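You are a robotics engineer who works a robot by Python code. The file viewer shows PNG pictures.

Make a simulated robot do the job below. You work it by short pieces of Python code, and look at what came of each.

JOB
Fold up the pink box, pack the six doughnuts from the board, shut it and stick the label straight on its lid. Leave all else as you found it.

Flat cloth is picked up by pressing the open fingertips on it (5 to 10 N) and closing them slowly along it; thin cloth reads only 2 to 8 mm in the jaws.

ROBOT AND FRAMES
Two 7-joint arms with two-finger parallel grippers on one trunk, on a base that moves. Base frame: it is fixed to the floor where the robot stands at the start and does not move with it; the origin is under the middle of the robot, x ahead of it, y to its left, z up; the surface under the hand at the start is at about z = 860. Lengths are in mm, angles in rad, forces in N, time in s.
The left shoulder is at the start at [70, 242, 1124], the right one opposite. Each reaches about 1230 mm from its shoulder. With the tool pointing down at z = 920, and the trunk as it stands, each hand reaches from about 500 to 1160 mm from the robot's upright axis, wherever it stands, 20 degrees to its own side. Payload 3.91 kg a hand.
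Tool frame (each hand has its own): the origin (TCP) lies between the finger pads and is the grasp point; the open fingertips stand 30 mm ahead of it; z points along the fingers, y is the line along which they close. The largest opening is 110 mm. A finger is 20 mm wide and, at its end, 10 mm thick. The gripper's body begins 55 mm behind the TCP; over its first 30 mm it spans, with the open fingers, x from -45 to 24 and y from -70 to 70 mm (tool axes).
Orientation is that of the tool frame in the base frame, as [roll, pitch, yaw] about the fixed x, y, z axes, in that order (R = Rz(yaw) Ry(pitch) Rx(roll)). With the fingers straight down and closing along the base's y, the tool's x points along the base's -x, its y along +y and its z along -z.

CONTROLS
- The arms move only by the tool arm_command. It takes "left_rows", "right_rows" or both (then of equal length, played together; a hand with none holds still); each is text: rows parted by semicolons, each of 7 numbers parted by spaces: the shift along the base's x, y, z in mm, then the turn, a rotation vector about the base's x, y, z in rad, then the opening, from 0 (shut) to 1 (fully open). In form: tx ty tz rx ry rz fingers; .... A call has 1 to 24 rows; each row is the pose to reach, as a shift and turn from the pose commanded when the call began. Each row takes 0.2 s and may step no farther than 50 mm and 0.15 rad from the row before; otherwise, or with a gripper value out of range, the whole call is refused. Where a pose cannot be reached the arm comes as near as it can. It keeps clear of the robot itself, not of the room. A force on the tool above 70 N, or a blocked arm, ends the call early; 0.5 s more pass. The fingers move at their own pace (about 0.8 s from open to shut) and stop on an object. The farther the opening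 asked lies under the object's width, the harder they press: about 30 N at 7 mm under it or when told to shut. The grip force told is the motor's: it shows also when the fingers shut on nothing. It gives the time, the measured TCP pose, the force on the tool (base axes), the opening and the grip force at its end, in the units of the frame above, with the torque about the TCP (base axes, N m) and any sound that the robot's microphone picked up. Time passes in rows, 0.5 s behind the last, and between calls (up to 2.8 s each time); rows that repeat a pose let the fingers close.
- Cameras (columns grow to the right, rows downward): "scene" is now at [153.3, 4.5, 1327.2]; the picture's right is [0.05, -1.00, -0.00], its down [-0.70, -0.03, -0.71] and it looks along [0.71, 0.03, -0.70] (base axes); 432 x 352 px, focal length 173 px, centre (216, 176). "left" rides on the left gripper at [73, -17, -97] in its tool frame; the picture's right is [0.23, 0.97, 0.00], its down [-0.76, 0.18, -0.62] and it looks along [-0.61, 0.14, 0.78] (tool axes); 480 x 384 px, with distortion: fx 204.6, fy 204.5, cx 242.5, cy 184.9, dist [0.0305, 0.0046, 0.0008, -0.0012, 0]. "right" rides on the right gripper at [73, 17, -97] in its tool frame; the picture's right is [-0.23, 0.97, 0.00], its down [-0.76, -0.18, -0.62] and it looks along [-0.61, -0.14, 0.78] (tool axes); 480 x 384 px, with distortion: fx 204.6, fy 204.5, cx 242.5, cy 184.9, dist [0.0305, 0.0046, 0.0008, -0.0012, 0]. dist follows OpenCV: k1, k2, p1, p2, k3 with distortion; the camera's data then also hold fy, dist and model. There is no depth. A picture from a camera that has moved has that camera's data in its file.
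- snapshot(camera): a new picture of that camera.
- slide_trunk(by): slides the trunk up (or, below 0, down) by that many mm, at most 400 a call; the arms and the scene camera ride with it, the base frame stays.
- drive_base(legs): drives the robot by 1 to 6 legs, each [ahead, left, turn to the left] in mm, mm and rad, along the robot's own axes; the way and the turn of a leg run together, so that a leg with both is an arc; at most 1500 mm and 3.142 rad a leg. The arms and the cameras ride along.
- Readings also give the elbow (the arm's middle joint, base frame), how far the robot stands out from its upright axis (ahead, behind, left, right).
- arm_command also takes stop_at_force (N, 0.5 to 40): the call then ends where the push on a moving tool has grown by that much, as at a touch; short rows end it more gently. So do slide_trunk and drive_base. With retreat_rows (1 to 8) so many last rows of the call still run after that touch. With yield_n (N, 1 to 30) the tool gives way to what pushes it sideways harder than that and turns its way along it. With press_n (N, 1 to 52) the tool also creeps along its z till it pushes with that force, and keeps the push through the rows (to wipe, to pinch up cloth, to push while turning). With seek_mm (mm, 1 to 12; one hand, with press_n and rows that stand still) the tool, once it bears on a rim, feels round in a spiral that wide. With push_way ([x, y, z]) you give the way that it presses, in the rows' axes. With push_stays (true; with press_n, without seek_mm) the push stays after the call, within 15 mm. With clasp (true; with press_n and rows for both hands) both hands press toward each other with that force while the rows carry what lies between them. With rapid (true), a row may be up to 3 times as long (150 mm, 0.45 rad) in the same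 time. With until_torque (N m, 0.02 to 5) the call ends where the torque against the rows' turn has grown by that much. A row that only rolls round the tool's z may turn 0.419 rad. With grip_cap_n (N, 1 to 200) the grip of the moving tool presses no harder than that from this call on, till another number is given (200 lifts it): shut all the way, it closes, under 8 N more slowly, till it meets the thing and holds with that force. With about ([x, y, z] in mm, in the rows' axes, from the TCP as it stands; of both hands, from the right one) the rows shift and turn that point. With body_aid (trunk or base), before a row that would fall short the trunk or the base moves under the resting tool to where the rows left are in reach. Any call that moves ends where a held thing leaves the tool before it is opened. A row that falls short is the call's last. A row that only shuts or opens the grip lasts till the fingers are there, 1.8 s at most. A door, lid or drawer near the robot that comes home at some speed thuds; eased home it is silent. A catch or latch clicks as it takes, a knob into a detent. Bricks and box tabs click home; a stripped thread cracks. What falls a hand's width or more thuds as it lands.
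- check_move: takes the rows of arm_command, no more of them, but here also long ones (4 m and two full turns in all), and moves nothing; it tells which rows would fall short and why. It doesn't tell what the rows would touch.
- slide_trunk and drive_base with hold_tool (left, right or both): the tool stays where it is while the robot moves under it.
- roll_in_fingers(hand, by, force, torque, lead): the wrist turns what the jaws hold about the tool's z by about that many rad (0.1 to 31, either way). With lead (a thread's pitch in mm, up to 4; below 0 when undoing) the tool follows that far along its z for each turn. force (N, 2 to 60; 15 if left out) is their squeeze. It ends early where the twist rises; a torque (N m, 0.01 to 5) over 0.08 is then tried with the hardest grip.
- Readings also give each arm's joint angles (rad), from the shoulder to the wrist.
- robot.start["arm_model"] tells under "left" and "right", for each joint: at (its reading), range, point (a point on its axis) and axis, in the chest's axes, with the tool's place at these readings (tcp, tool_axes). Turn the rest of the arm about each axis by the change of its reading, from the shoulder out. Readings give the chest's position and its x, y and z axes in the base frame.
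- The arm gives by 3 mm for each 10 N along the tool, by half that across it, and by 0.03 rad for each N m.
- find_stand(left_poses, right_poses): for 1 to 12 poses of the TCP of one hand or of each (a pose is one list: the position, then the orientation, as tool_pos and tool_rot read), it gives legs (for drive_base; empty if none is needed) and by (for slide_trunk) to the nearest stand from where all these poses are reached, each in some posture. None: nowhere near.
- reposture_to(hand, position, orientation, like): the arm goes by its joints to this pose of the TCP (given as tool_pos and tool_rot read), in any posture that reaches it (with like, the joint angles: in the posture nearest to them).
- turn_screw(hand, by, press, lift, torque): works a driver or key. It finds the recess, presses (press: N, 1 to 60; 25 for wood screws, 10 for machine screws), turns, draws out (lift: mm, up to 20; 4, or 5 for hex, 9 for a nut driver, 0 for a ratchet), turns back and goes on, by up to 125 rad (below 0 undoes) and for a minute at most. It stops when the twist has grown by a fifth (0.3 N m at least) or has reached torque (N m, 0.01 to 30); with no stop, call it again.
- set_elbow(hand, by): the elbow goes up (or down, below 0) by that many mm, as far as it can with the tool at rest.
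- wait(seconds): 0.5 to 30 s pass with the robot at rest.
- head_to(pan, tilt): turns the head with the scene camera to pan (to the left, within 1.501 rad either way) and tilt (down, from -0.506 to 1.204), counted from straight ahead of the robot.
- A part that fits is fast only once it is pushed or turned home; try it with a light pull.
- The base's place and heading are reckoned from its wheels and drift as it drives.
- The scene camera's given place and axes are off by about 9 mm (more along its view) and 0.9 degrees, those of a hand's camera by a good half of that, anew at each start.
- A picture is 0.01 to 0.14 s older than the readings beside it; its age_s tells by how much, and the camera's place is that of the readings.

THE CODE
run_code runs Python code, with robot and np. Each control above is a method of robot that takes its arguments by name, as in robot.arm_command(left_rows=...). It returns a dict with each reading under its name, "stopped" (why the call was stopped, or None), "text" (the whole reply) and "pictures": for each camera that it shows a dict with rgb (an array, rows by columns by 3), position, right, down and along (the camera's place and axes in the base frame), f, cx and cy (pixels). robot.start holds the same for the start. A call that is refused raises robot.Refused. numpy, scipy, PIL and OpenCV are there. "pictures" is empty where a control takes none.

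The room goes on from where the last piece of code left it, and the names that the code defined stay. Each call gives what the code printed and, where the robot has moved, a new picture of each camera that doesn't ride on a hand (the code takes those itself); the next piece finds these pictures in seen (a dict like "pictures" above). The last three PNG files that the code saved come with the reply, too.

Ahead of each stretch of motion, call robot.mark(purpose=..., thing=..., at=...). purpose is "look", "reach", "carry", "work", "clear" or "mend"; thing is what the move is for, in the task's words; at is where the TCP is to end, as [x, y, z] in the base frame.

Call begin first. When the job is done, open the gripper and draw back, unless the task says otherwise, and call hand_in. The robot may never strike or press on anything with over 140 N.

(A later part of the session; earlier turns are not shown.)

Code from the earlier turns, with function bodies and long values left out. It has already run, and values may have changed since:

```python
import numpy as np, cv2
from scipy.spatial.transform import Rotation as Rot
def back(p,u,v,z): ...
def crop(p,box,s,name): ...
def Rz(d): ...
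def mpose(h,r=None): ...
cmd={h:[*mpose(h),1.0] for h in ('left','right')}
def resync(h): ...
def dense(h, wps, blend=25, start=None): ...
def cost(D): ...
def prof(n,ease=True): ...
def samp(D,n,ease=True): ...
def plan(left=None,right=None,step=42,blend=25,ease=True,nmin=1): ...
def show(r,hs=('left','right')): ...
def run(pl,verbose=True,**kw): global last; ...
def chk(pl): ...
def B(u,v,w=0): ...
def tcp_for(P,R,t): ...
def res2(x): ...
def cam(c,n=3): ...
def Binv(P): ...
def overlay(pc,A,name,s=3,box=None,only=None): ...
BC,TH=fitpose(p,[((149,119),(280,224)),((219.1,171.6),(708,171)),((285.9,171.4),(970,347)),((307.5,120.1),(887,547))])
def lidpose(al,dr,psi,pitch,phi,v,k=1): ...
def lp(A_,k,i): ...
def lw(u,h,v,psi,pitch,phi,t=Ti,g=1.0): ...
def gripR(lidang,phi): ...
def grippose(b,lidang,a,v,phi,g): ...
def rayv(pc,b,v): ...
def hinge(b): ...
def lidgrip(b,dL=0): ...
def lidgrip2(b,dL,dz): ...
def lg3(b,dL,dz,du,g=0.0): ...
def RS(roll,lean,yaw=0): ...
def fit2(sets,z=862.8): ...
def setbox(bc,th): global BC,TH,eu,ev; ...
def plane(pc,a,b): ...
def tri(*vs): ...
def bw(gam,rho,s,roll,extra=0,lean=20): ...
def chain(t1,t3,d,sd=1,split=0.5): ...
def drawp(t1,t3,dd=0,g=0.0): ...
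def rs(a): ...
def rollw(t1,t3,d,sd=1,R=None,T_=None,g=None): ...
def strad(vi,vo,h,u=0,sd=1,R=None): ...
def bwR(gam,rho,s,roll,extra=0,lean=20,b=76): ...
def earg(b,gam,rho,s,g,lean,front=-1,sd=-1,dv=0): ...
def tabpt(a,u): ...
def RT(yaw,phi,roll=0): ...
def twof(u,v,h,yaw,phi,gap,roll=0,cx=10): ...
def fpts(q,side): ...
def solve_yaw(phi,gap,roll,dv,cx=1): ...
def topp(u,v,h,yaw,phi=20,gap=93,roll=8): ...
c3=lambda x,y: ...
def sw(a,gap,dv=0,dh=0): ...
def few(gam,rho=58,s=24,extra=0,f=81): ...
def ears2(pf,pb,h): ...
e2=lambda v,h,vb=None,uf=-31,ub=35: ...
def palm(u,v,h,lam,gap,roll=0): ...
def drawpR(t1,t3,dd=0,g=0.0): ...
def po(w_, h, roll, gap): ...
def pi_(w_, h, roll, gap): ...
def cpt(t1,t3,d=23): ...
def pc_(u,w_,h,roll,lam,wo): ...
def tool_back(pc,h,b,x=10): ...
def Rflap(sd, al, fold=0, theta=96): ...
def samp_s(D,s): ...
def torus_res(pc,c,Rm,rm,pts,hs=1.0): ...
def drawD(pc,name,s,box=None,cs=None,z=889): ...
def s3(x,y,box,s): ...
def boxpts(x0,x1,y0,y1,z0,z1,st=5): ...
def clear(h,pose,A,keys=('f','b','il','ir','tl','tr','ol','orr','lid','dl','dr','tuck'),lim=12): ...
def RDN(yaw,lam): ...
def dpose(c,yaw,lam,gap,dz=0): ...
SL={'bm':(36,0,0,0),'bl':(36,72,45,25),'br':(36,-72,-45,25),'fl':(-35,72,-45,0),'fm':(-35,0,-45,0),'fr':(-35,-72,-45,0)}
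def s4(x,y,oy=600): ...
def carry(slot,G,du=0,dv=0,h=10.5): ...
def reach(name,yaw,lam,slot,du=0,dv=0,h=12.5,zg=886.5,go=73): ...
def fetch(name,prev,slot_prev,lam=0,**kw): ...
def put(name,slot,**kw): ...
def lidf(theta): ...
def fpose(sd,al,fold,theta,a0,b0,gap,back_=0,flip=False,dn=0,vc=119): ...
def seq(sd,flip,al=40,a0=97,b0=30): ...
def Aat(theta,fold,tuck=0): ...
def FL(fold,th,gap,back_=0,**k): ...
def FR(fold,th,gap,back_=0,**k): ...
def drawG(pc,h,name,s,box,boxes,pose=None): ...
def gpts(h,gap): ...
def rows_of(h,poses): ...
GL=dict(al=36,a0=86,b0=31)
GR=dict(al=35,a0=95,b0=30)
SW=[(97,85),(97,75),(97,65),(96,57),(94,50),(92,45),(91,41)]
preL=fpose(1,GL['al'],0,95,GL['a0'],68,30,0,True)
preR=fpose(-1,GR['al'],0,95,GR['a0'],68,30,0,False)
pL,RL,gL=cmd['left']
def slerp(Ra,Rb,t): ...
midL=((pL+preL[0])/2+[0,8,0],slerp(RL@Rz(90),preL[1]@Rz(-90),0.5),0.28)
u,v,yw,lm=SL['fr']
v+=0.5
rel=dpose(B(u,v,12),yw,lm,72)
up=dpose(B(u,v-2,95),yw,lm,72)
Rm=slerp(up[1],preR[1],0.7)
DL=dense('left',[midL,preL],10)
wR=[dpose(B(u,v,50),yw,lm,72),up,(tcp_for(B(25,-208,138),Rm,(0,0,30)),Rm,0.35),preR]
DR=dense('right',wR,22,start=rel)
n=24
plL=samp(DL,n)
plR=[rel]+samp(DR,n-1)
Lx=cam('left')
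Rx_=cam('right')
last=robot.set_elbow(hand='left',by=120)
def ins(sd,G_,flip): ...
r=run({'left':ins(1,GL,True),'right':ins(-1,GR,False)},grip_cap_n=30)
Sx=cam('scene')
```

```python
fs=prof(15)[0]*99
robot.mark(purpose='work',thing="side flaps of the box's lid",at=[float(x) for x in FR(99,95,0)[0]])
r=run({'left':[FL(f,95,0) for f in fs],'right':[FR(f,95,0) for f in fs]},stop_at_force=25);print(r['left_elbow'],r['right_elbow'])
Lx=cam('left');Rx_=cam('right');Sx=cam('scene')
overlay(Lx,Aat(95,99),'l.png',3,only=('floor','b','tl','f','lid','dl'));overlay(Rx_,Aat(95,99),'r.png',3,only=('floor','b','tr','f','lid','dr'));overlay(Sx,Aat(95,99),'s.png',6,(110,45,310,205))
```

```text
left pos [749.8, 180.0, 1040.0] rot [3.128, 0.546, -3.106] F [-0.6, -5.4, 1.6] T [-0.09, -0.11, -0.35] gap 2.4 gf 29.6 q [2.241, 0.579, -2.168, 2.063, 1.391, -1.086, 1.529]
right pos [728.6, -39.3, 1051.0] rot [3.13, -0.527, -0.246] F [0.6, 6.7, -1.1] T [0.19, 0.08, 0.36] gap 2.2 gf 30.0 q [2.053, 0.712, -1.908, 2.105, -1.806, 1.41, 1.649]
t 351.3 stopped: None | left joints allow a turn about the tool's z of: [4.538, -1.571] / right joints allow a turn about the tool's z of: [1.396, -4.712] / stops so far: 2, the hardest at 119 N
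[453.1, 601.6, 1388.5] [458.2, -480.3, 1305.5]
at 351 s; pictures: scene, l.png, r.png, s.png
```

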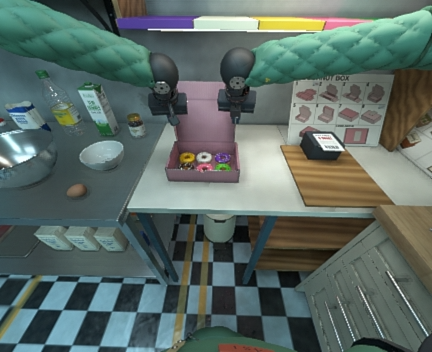

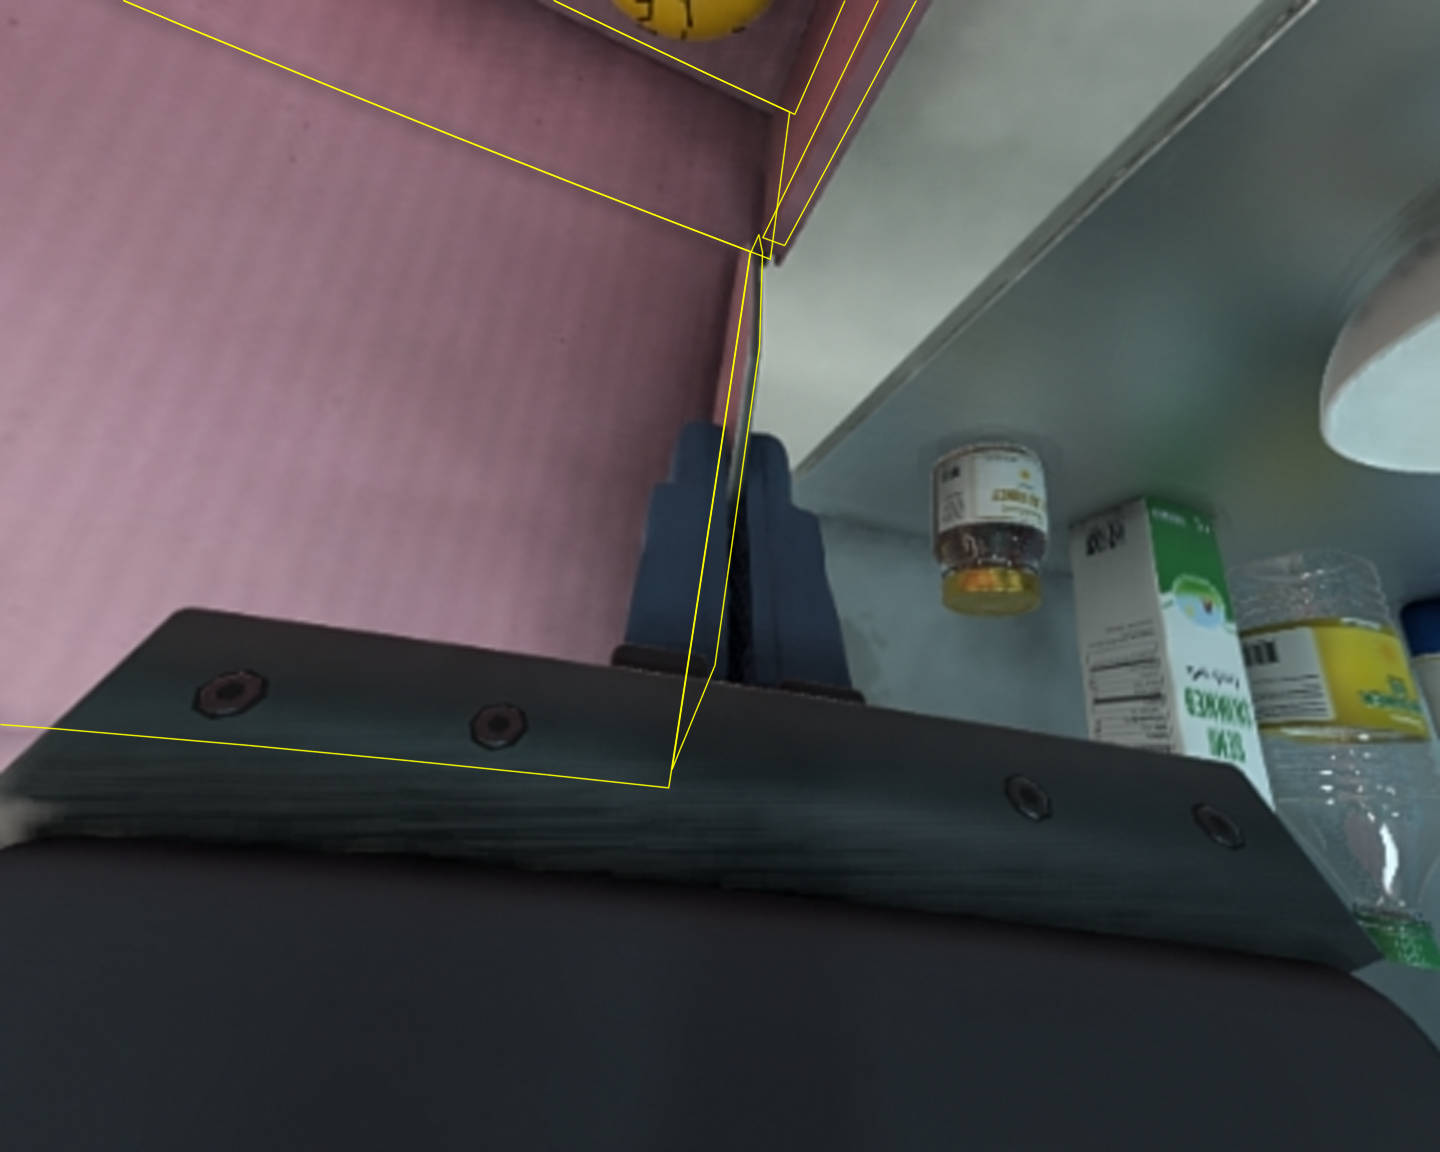

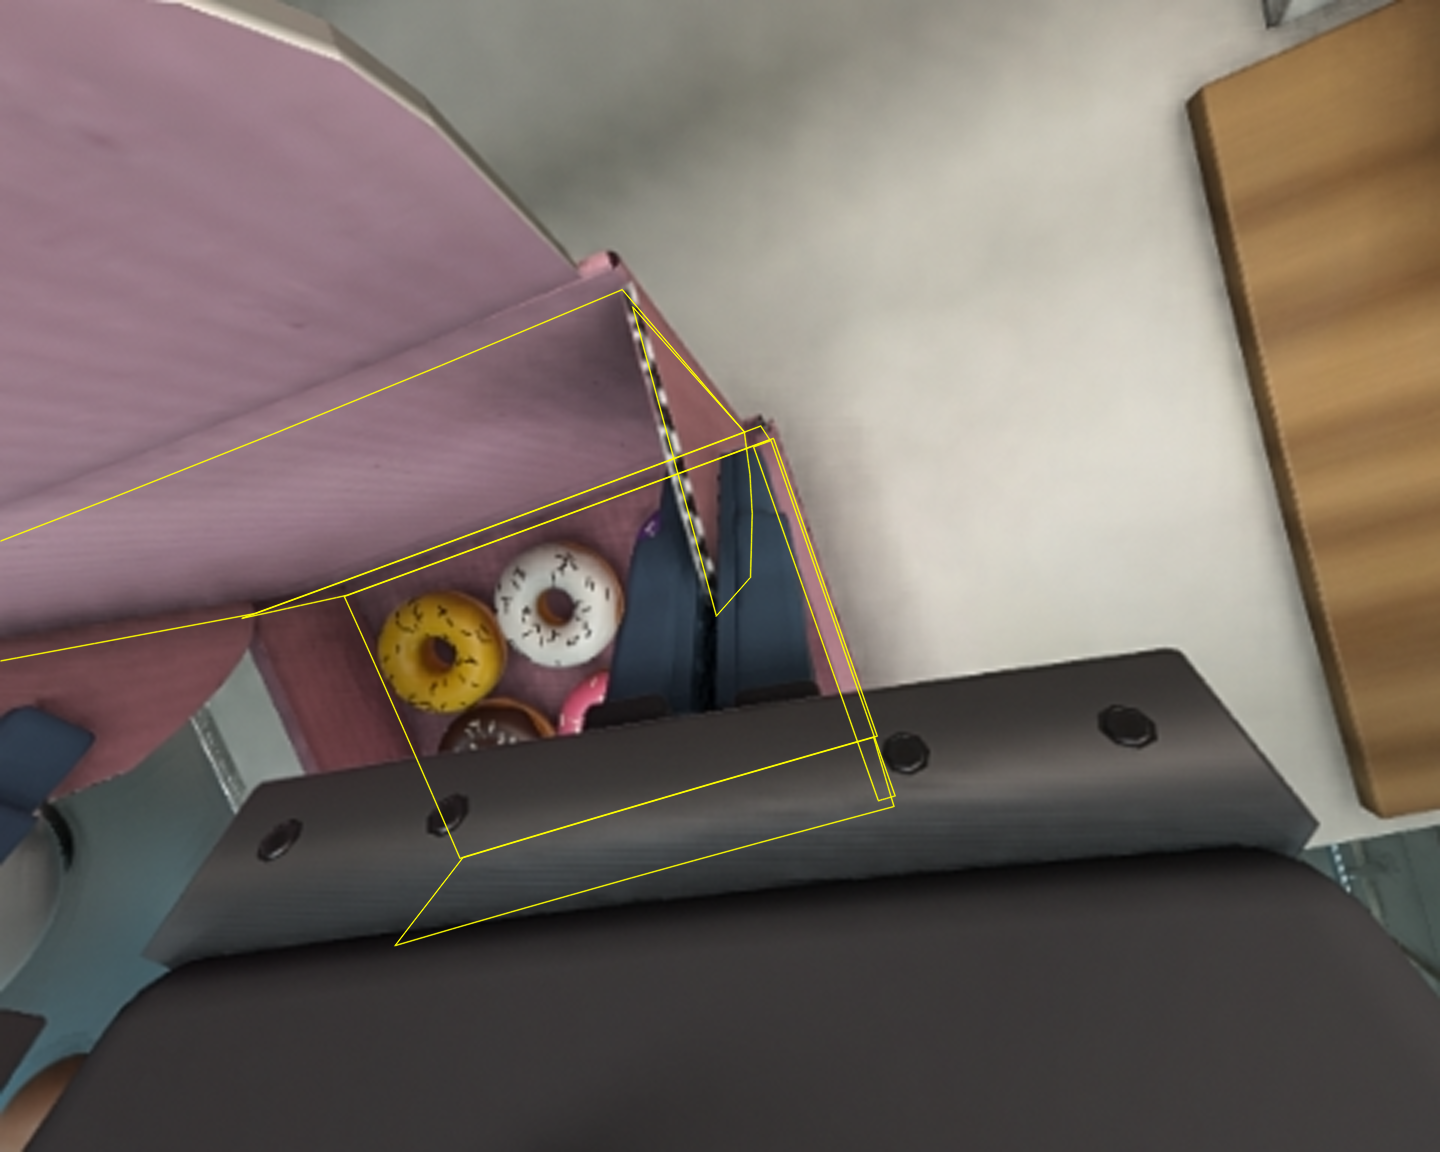

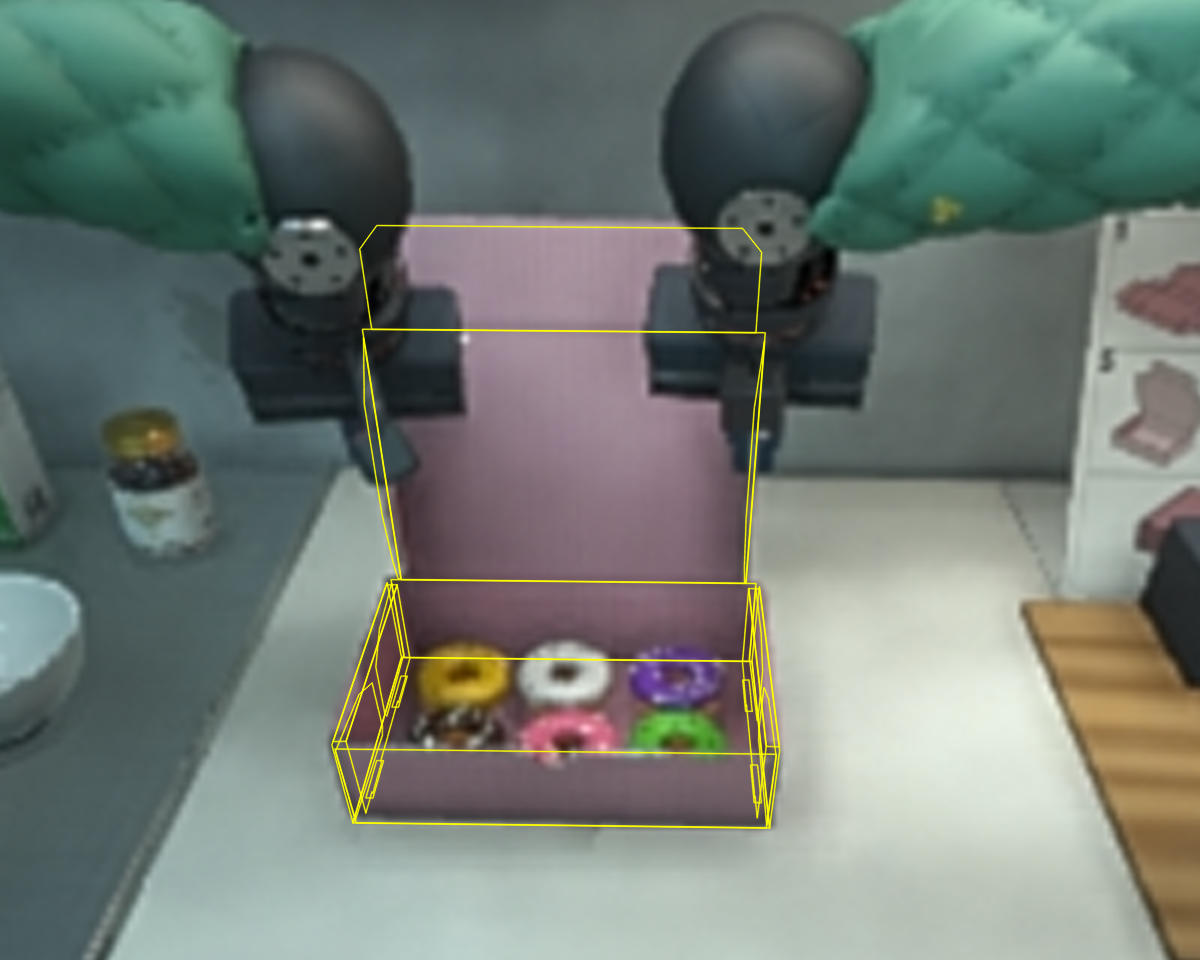

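```python
ts=95-prof(12)[0]*54
fo=lambda t: float(np.interp(t,[41,46,52,60,70,95],[91.5,93,95,98,99,99]))
pl={'left':[FL(fo(t),t,0) for t in ts],'right':[FR(fo(t),t,0) for t in ts]}
ck=chk(pl)
if 'every row' in ck['text']:
    robot.mark(purpose='work',thing="lid of the pink box",at=[float(x) for x in pl['right'][-1][0]])
    r=run(pl,stop_at_force=20);print(r['left_elbow'],r['right_elbow'])
    Lx=cam('left');Rx_=cam('right');Sx=cam('scene');a=Aat(41,91.5)
    overlay(Lx,a,'l.png',3,only=('floor','b','tl','f','lid','dl'));overlay(Rx_,a,'r.png',3,only=('floor','b','tr','f','lid','dr'));overlay(Sx,a,'s.png',6,(110,65,310,225))
```

```text
12 rows: every row is in reach
left pos [672.5, 197.1, 962.3] rot [-2.924, 1.481, -3.017] F [-0.4, 0.0, 4.1] T [0.04, 0.31, -0.09] gap 2.0 gf 30.6 q [1.836, 0.709, -2.196, 2.409, -0.124, -1.552, 2.037]
right pos [642.0, -34.1, 973.1] rot [-2.989, -1.457, -0.278] F [1.1, 2.5, -2.9] T [-0.15, -0.33, 0.18] gap 2.1 gf 30.7 q [2.204, 0.326, -2.559, 2.461, -2.864, 1.752, 2.569]
t 356.7 stopped: None | left joints allow a turn about the tool's z of: [5.411, -2.967] / right joints allow a turn about the tool's z of: [0.0, 0.0] / stops so far: 2, the hardest at 119 N
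[487.6, 662.6, 1207.6] [505.9, -305.8, 1397.0]
at 357 s; pictures: scene, l.png, r.png, s.png
```

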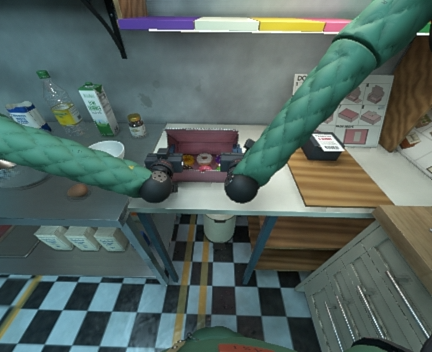

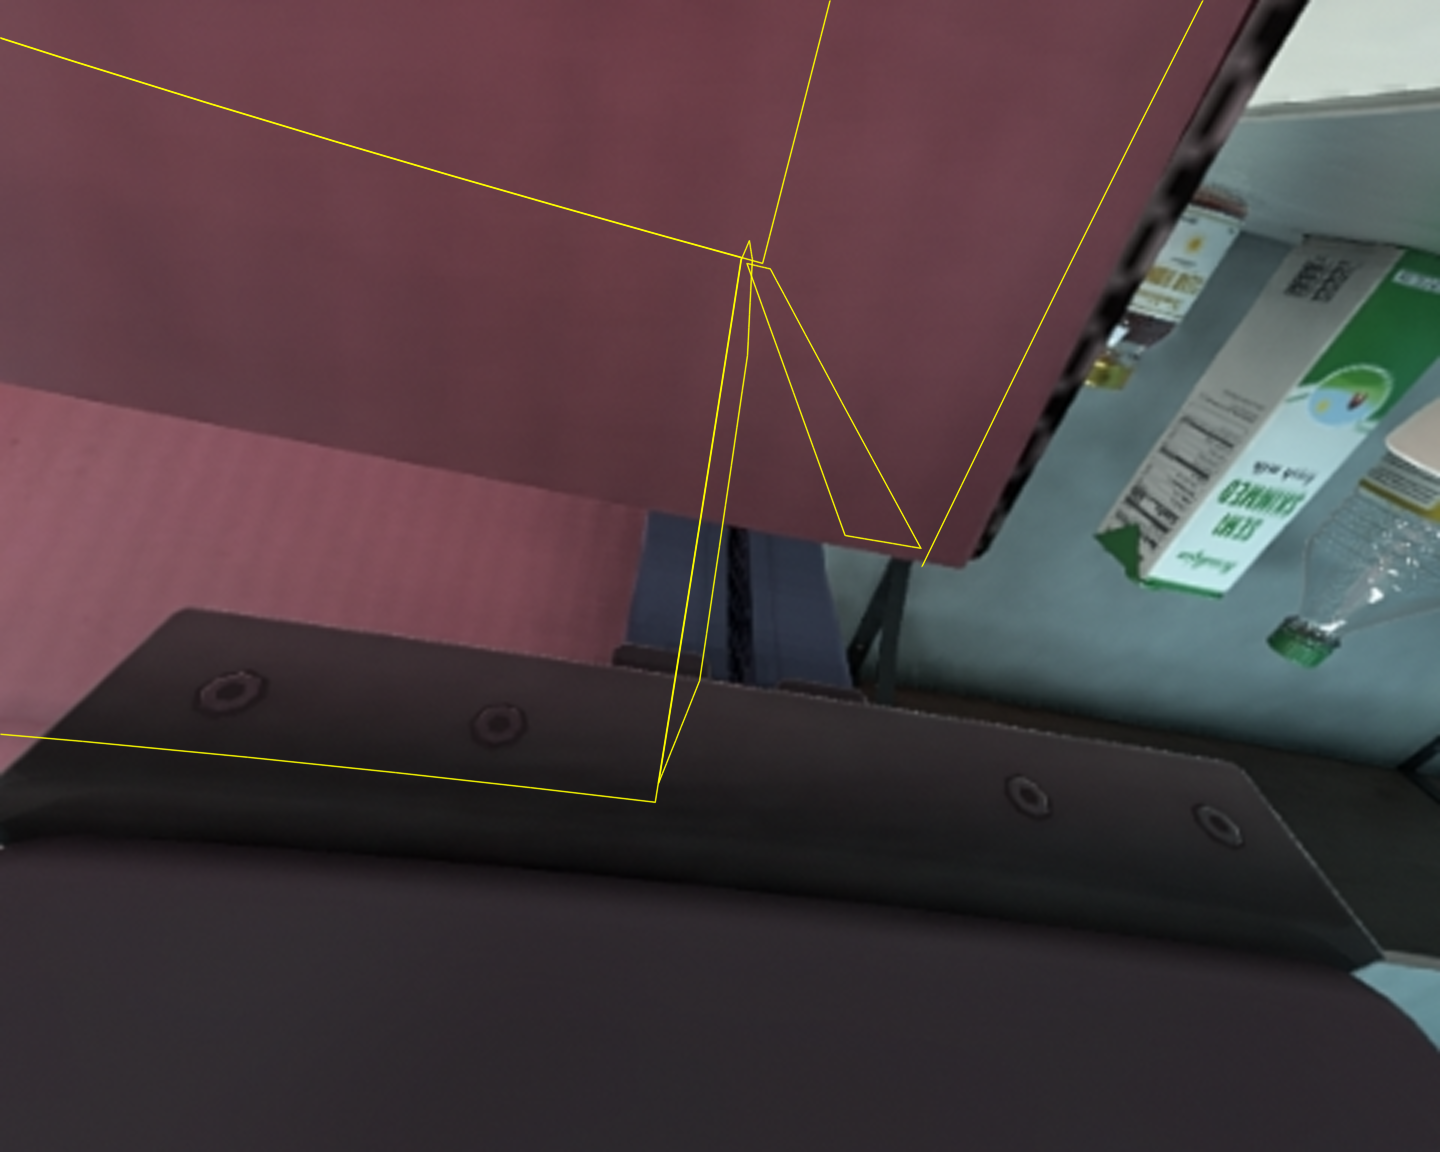

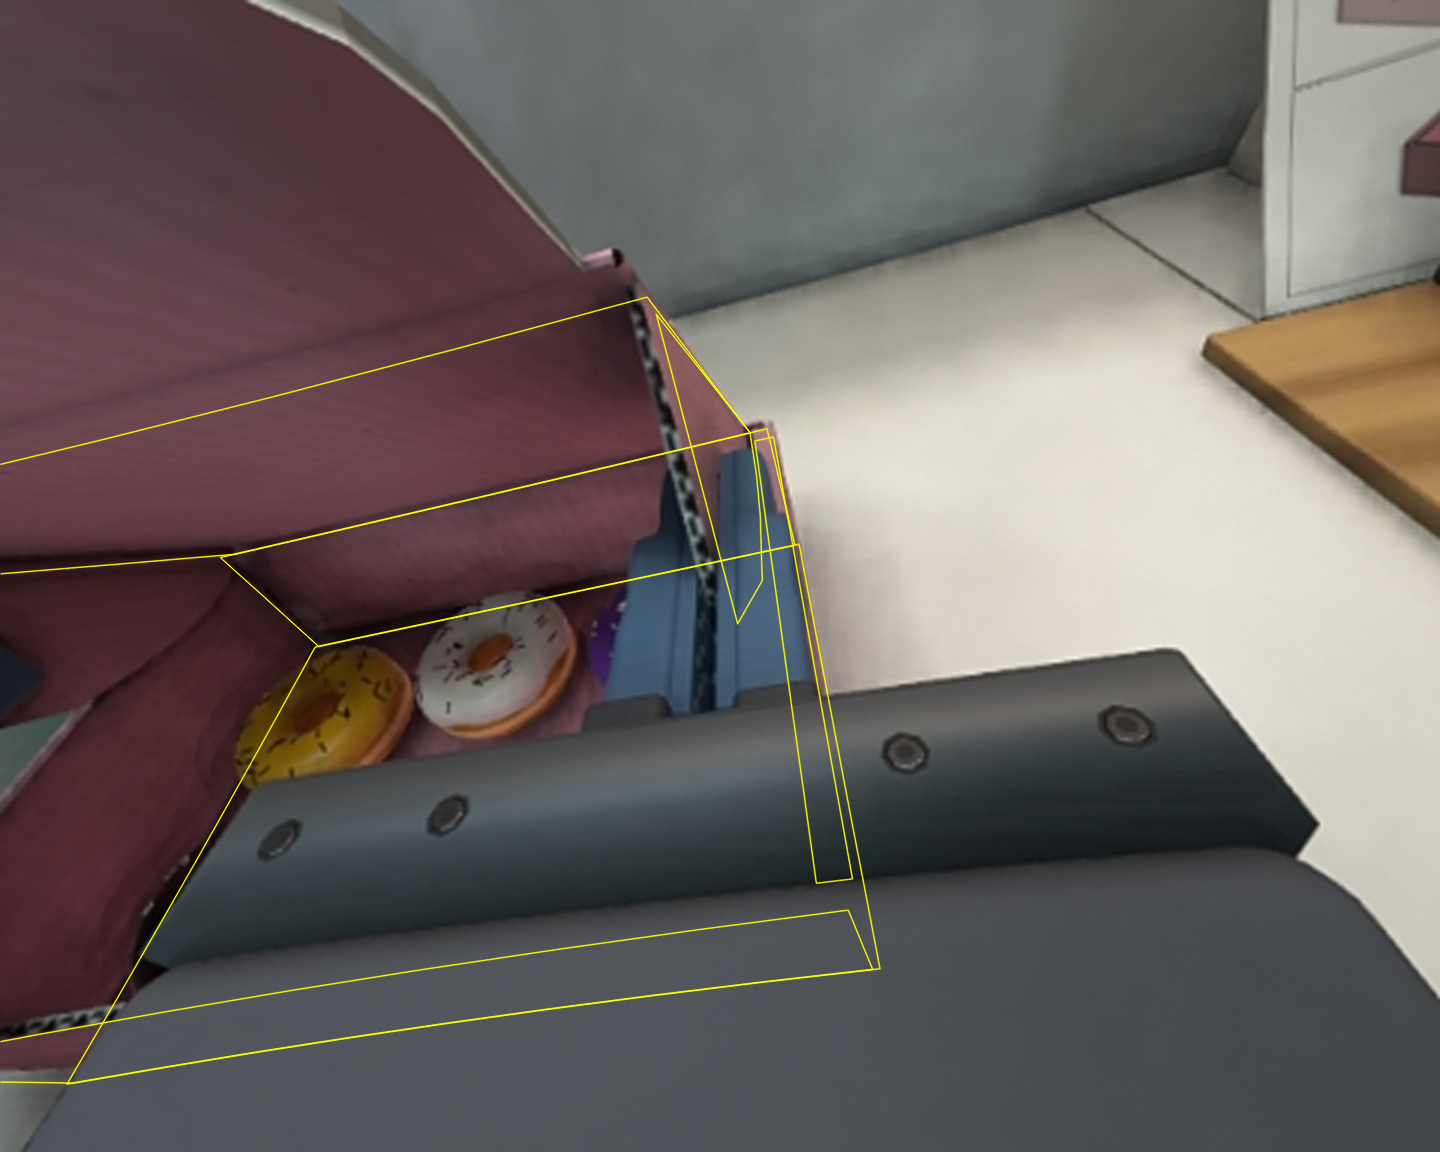

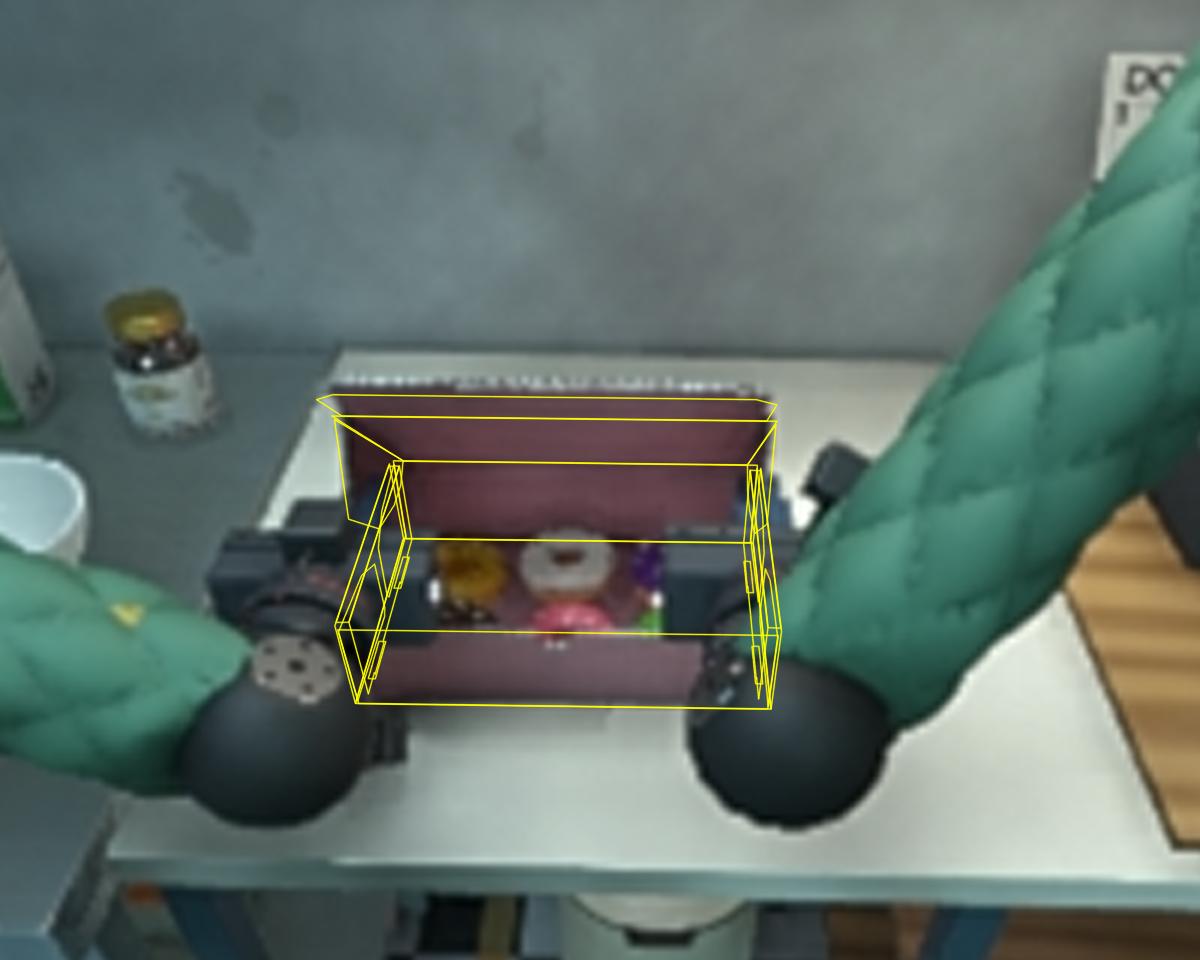

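```python
robot.mark(purpose='clear',thing="right side flap of the lid",at=[float(x) for x in cmd['right'][0]+[-80,8,0]])
r=run({'right':[(cmd['right'][0],cmd['right'][1],26/110)]});print(r['left_force'],r['left_ft_torque'],r['left_tool_pos'])
Rx_=cam('right');crop(Rx_,(120,40,360,260),5,'r.png')
```

```text
right pos [642.8, -33.3, 972.7] rot [-2.998, -1.455, -0.276] F [0.2, -0.3, -0.1] T [0.02, -0.01, -0.01] gap 26.2 gf 0.2 q [2.203, 0.326, -2.553, 2.459, -2.852, 1.756, 2.567]
t 357.4 stopped: None | right joints allow a turn about the tool's z of: [0.0, 0.0] / stops so far: 2, the hardest at 119 N
[0.7, -0.6, 1.8] [0.03, -0.19, -0.07] [672.3, 197.2, 962.3]
at 357 s; pictures: scene, r.png
```

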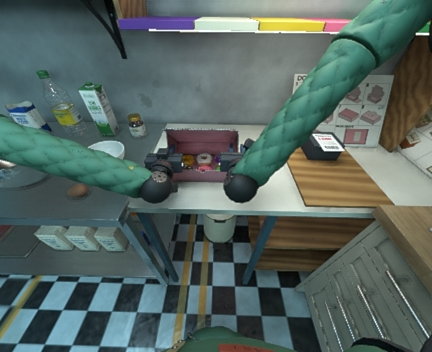

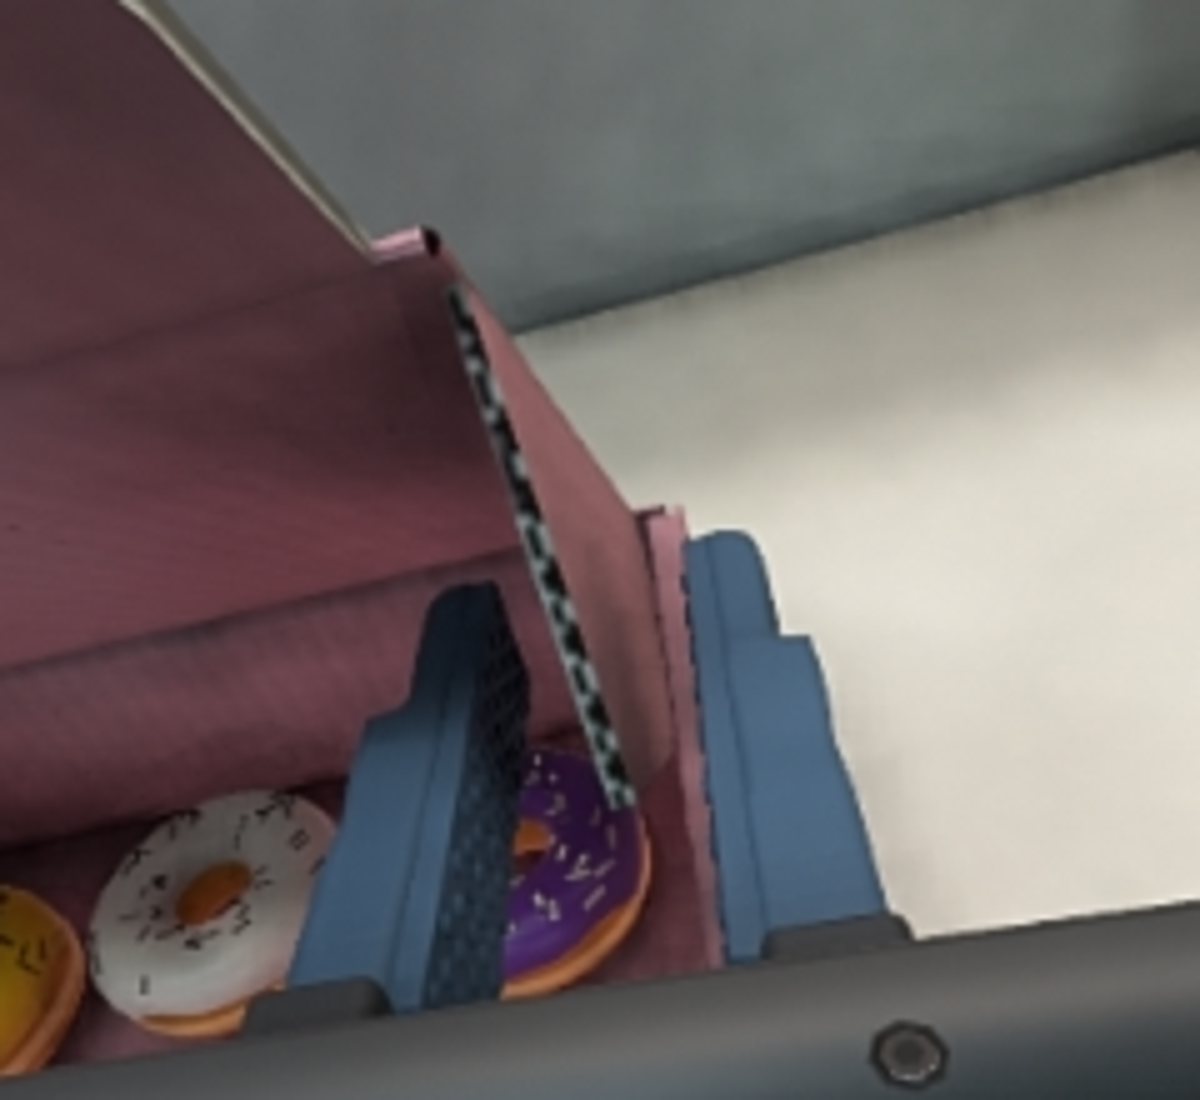

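```python
pl0=mpose('left')
last=robot.drive_base(legs=[[-90,6,0]],hold_tool='left');show(last);print(last['robot x, y, heading'],last['left_elbow'],last['right_elbow'])
print(mpose('left')[0]-pl0[0],np.degrees(Rot.from_matrix(mpose('left')[1]@pl0[1].T).as_rotvec()))
resync('right');resync('left')
Lx=cam('left');Rx_=cam('right');Sx=cam('scene');a=Aat(42,91)
overlay(Rx_,a,'r.png',3,only=('floor','b','tr','tl','f','lid','dr','dl','tuck'));overlay(Sx,a,'s.png',7,(130,65,290,215))
```

```text
left pos [672.6, 197.0, 961.9] rot [-2.946, 1.481, -3.034] F [-1.8, 0.8, 4.2] T [0.1, -0.22, 0.06] gap 2.0 gf 30.1 q [1.833, 0.682, -2.164, 2.225, -0.094, -1.395, 2.039]
right pos [553.2, -28.2, 972.5] rot [-3.001, -1.454, -0.275] F [0.8, 0.0, 0.6] T [-0.03, 0.03, 0.01] gap 26.2 gf 0.1 q [2.204, 0.326, -2.553, 2.459, -2.852, 1.756, 2.566]
t 359.9 stopped: None | stops so far: 2, the hardest at 119 N
[-91.5, 96.8, 0.001] [407.9, 651.8, 1209.2] [416.5, -300.1, 1397.7]
[ 0.3 -0.2 -0.4] [0.11 0.01 0.17]
at 360 s; pictures: scene, r.png, s.png
```

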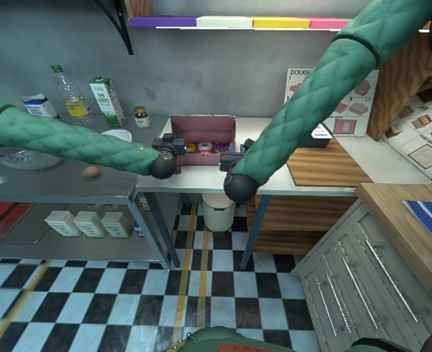

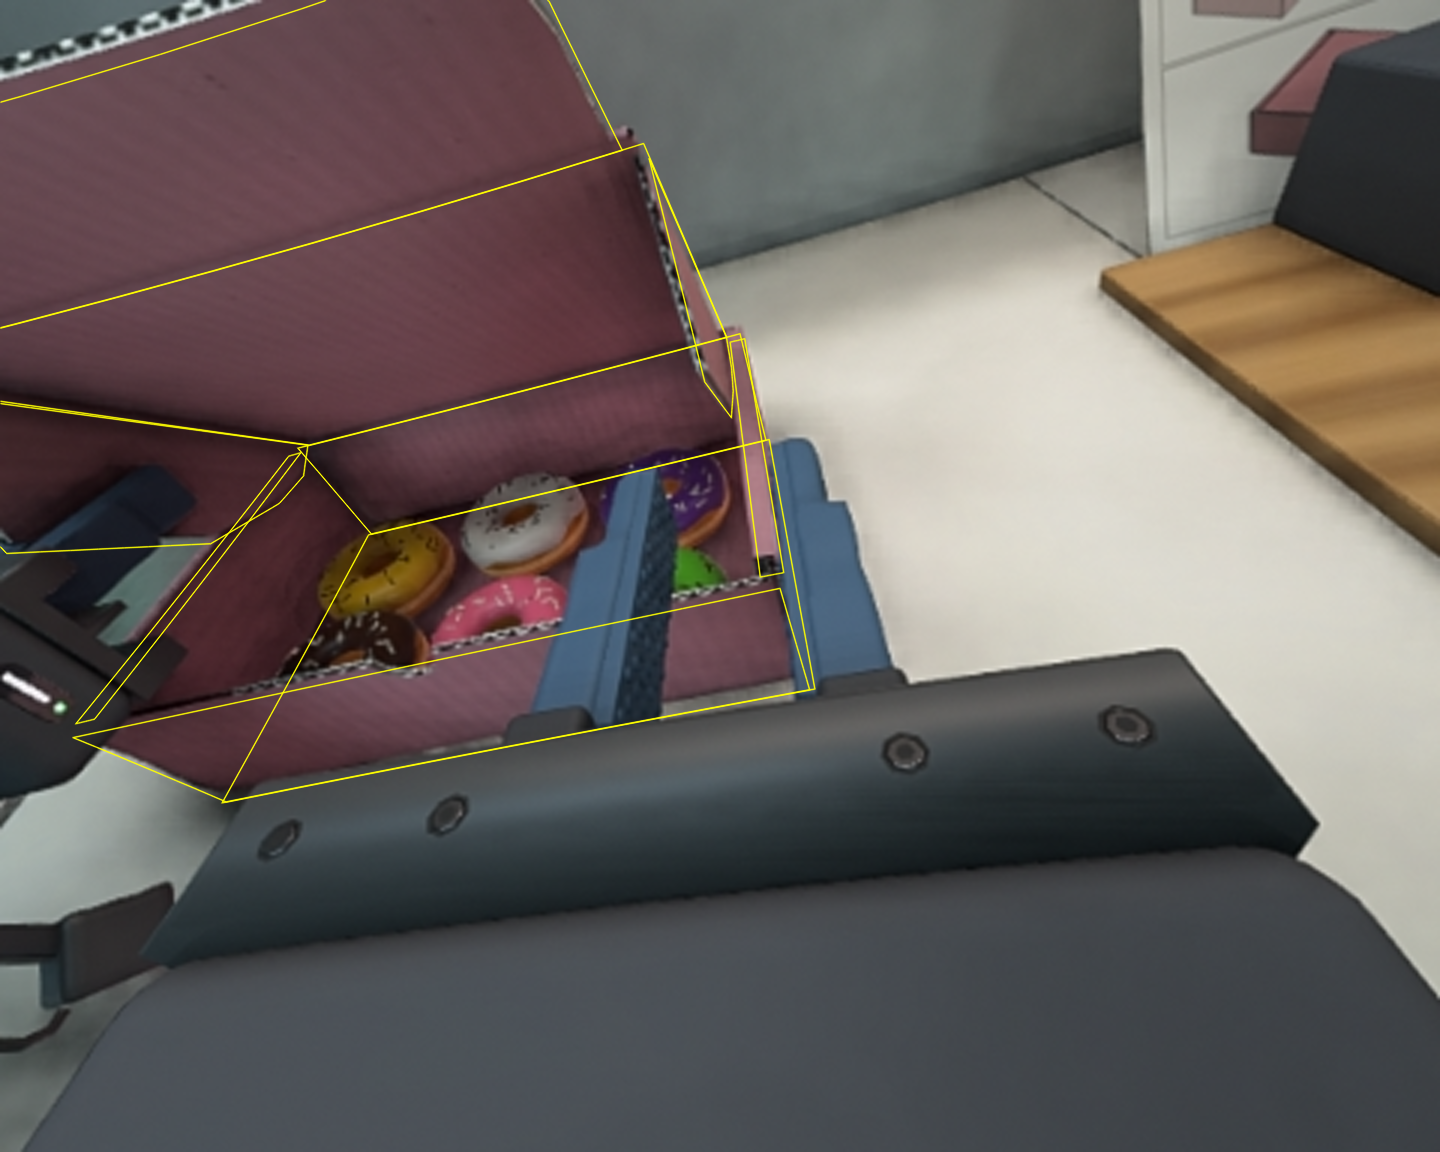

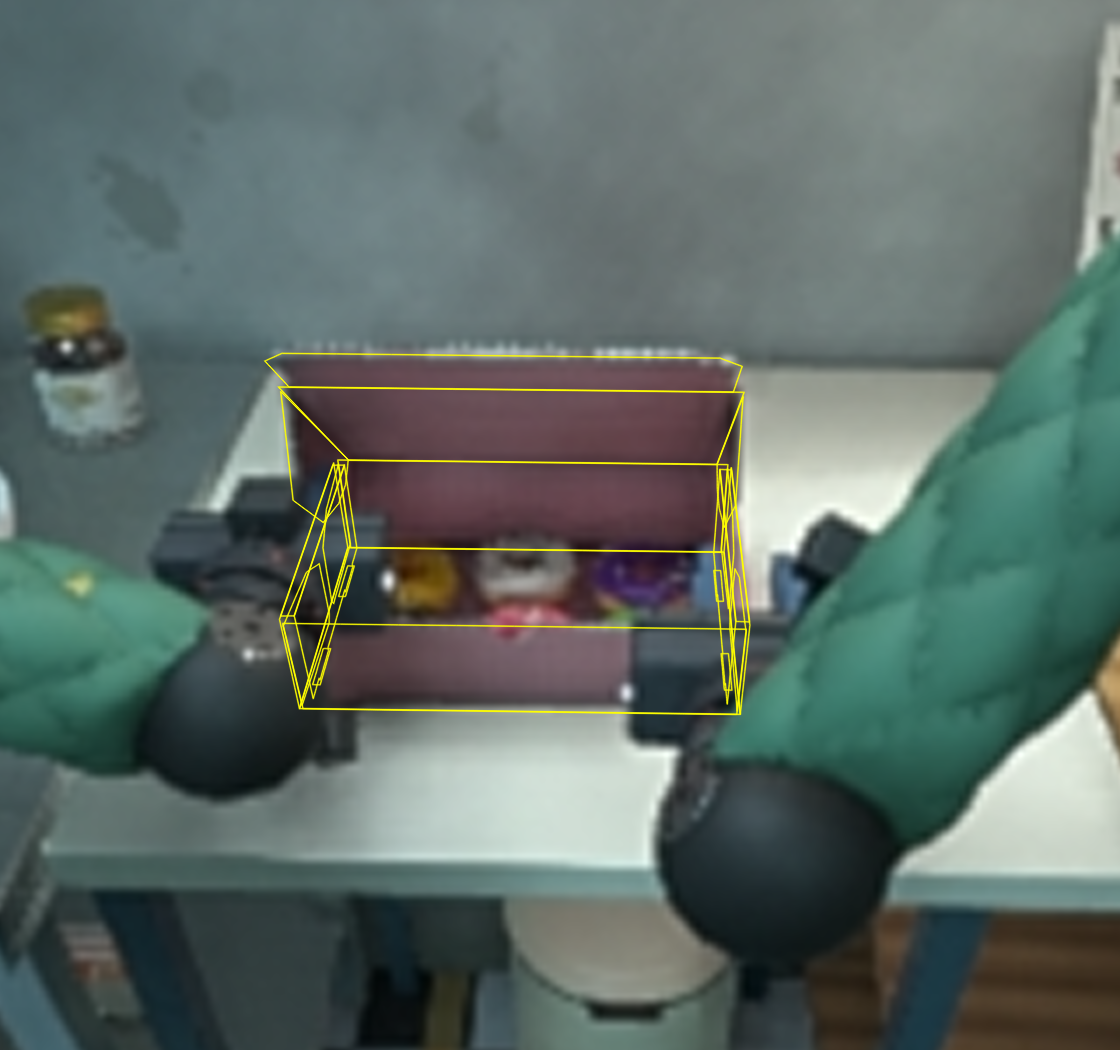

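```python
VR=55;LA=165.0
def tpose(theta,phi,t=36,psi=30,gap=40,off=0,v=None):
    q0,d,n=lidf(theta);ps=np.radians(psi);f=np.radians(phi)
    z=-np.cos(ps)*d+np.sin(ps)*n;m=np.sin(ps)*d+np.cos(ps)*n;x=np.array([0,1.,0]);y=np.cross(z,x)
    td=np.cos(f)*d+np.sin(f)*n;no=np.sin(f)*d-np.cos(f)*n
    c=np.cos(f+ps)
    C=q0+LA*d+t*td+(1.2+off+(3.8*c if c>0 else -4.6*c))*no+(VR if v is None else v)*x   # middle of the lower finger's end face
    P=C-(5+gap/2)*m-30*z
    return (B(*P),Rz(TH)@np.column_stack([x,y,z]),gap/110)
T0=tpose(42,-3,40,off=8)
p0,R0_,g0=cmd['right']
def viaT(u,v,h,s,g=0.33):
    R=slerp(R0_,T0[1],s);return (tcp_for(B(u,v,h),R,(0,0,30)),R,g)
print(Binv(T0[0]+T0[1]@[0,0,30]),np.degrees(Rot.from_matrix(T0[1]@R0_.T).magnitude()))
plT=plan(right=[viaT(-100,-105,150,0.3),viaT(-108,-40,225,0.65),viaT(-72,35,245,0.93),T0],step=44,blend=25)
def hh(pa,pb):
    from scipy.spatial import cKDTree
    Qa=np.vstack(list(gpts('left',pa[2]*110).values()))@pa[1].T+pa[0];Qb=np.vstack(list(gpts('right',pb[2]*110).values()))@pb[1].T+pb[0]
    return cKDTree(Qa).query(Qb)[0].min().round(0)
for ps in plT['right']: print(Binv(ps[0]+ps[1]@[0,0,30]).round(0),clear('right',ps,Aat(42,91,-3),lim=15),hh(cmd['left'],ps))
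arc=[tpose(42,f) for f in(0,20,40,60,80,95,108)]
for f,ps in zip((0,20,40,60,80,95,108),arc): print(f,clear('right',ps,Aat(42,91,f),lim=15),hh(cmd['left'],ps))
print(robot.check_move(right_rows=rows_of('right',plT['right']+arc))['text'])
```

```text
[-29.23  55.   219.32] 108.58305755964544
[ -93. -118.  111.]  103.0
[ -94. -114.  121.]  105.0
[ -96. -111.  132.]  109.0
[ -98. -107.  141.]  114.0
[-100. -102.  152.]  119.0
[-101.  -90.  167.]  115.0
[-103.  -77.  181.]  108.0
[-105.  -64.  196.] f+/tuck:11.1 104.0
[-106.  -52.  211.]  103.0
[-106.  -38.  224.]  104.0
[-99. -20. 230.]  100.0
[-90.  -2. 235.]  98.0
[-81.  17. 240.]  96.0
[-68.  35. 241.]  91.0
[-43.  49. 227.] f-/tuck:4.3 77.0
[-29.  55. 219.] f-/tuck:7.8 73.0
0 f-/tuck:-0.1 63.0
20 f-/tuck:0.2 51.0
40 f-/tuck:0.5 40.0
60 f+/lid:8.1 f+/tuck:8.7 f-/tuck:0.7 34.0
80 f+/lid:3.7 f+/tuck:9.7 f-/tuck:0.4 26.0
95 f+/lid:2.5 f+/tuck:12.8 f-/tuck:0.1 23.0
108 f+/lid:3.0 f-/tuck:-0.2 25.0
every row is in reach
at 360 s; pictures: scene
```

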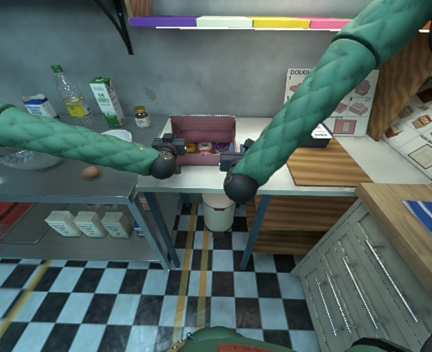

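```python
T0=tpose(42,-3,40,off=10)
plT=plan(right=[viaT(-100,-105,150,0.3),viaT(-110,-40,228,0.65),viaT(-62,38,255,0.93),T0],step=44,blend=22)
for ps in plT['right'][-5:]: print(Binv(ps[0]+ps[1]@[0,0,30]).round(0),clear('right',ps,Aat(42,91,-3),lim=15))
robot.mark(purpose='reach',thing="front flap of the lid",at=[float(x) for x in T0[0]])
r=run(plT);print(r['right_elbow'],r['left_force'])
Rx_=cam('right');Sx=cam('scene');a=Aat(42,91,-3)
overlay(Rx_,a,'r.png',3,only=('b','tr','tl','f','lid','dr','tuck'));overlay(Sx,a,'s.png',7,(130,45,290,195),only=('floor','f','lid','dr','dl','tuck'))
```

```text
[-86.  -1. 241.] 
[-74.  18. 248.] 
[-61.  37. 251.] 
[-39.  49. 232.] f-/tuck:10.0
[-28.  55. 221.] f-/tuck:9.8
right pos [656.4, 136.3, 1113.5] rot [2.83, -0.001, 1.467] F [-0.1, 0.0, -0.7] T [-0.02, -0.02, 0.0] gap 40.3 gf 0.1 q [2.318, 0.323, -2.115, 1.826, -1.25, 1.138, -0.154]
t 364.3 stopped: None | right joints allow a turn about the tool's z of: [3.491, -2.793] / stops so far: 2, the hardest at 119 N
[377.6, -289.6, 1454.1] [0.2, -0.9, 0.3]
at 364 s; pictures: scene, r.png, s.png
```

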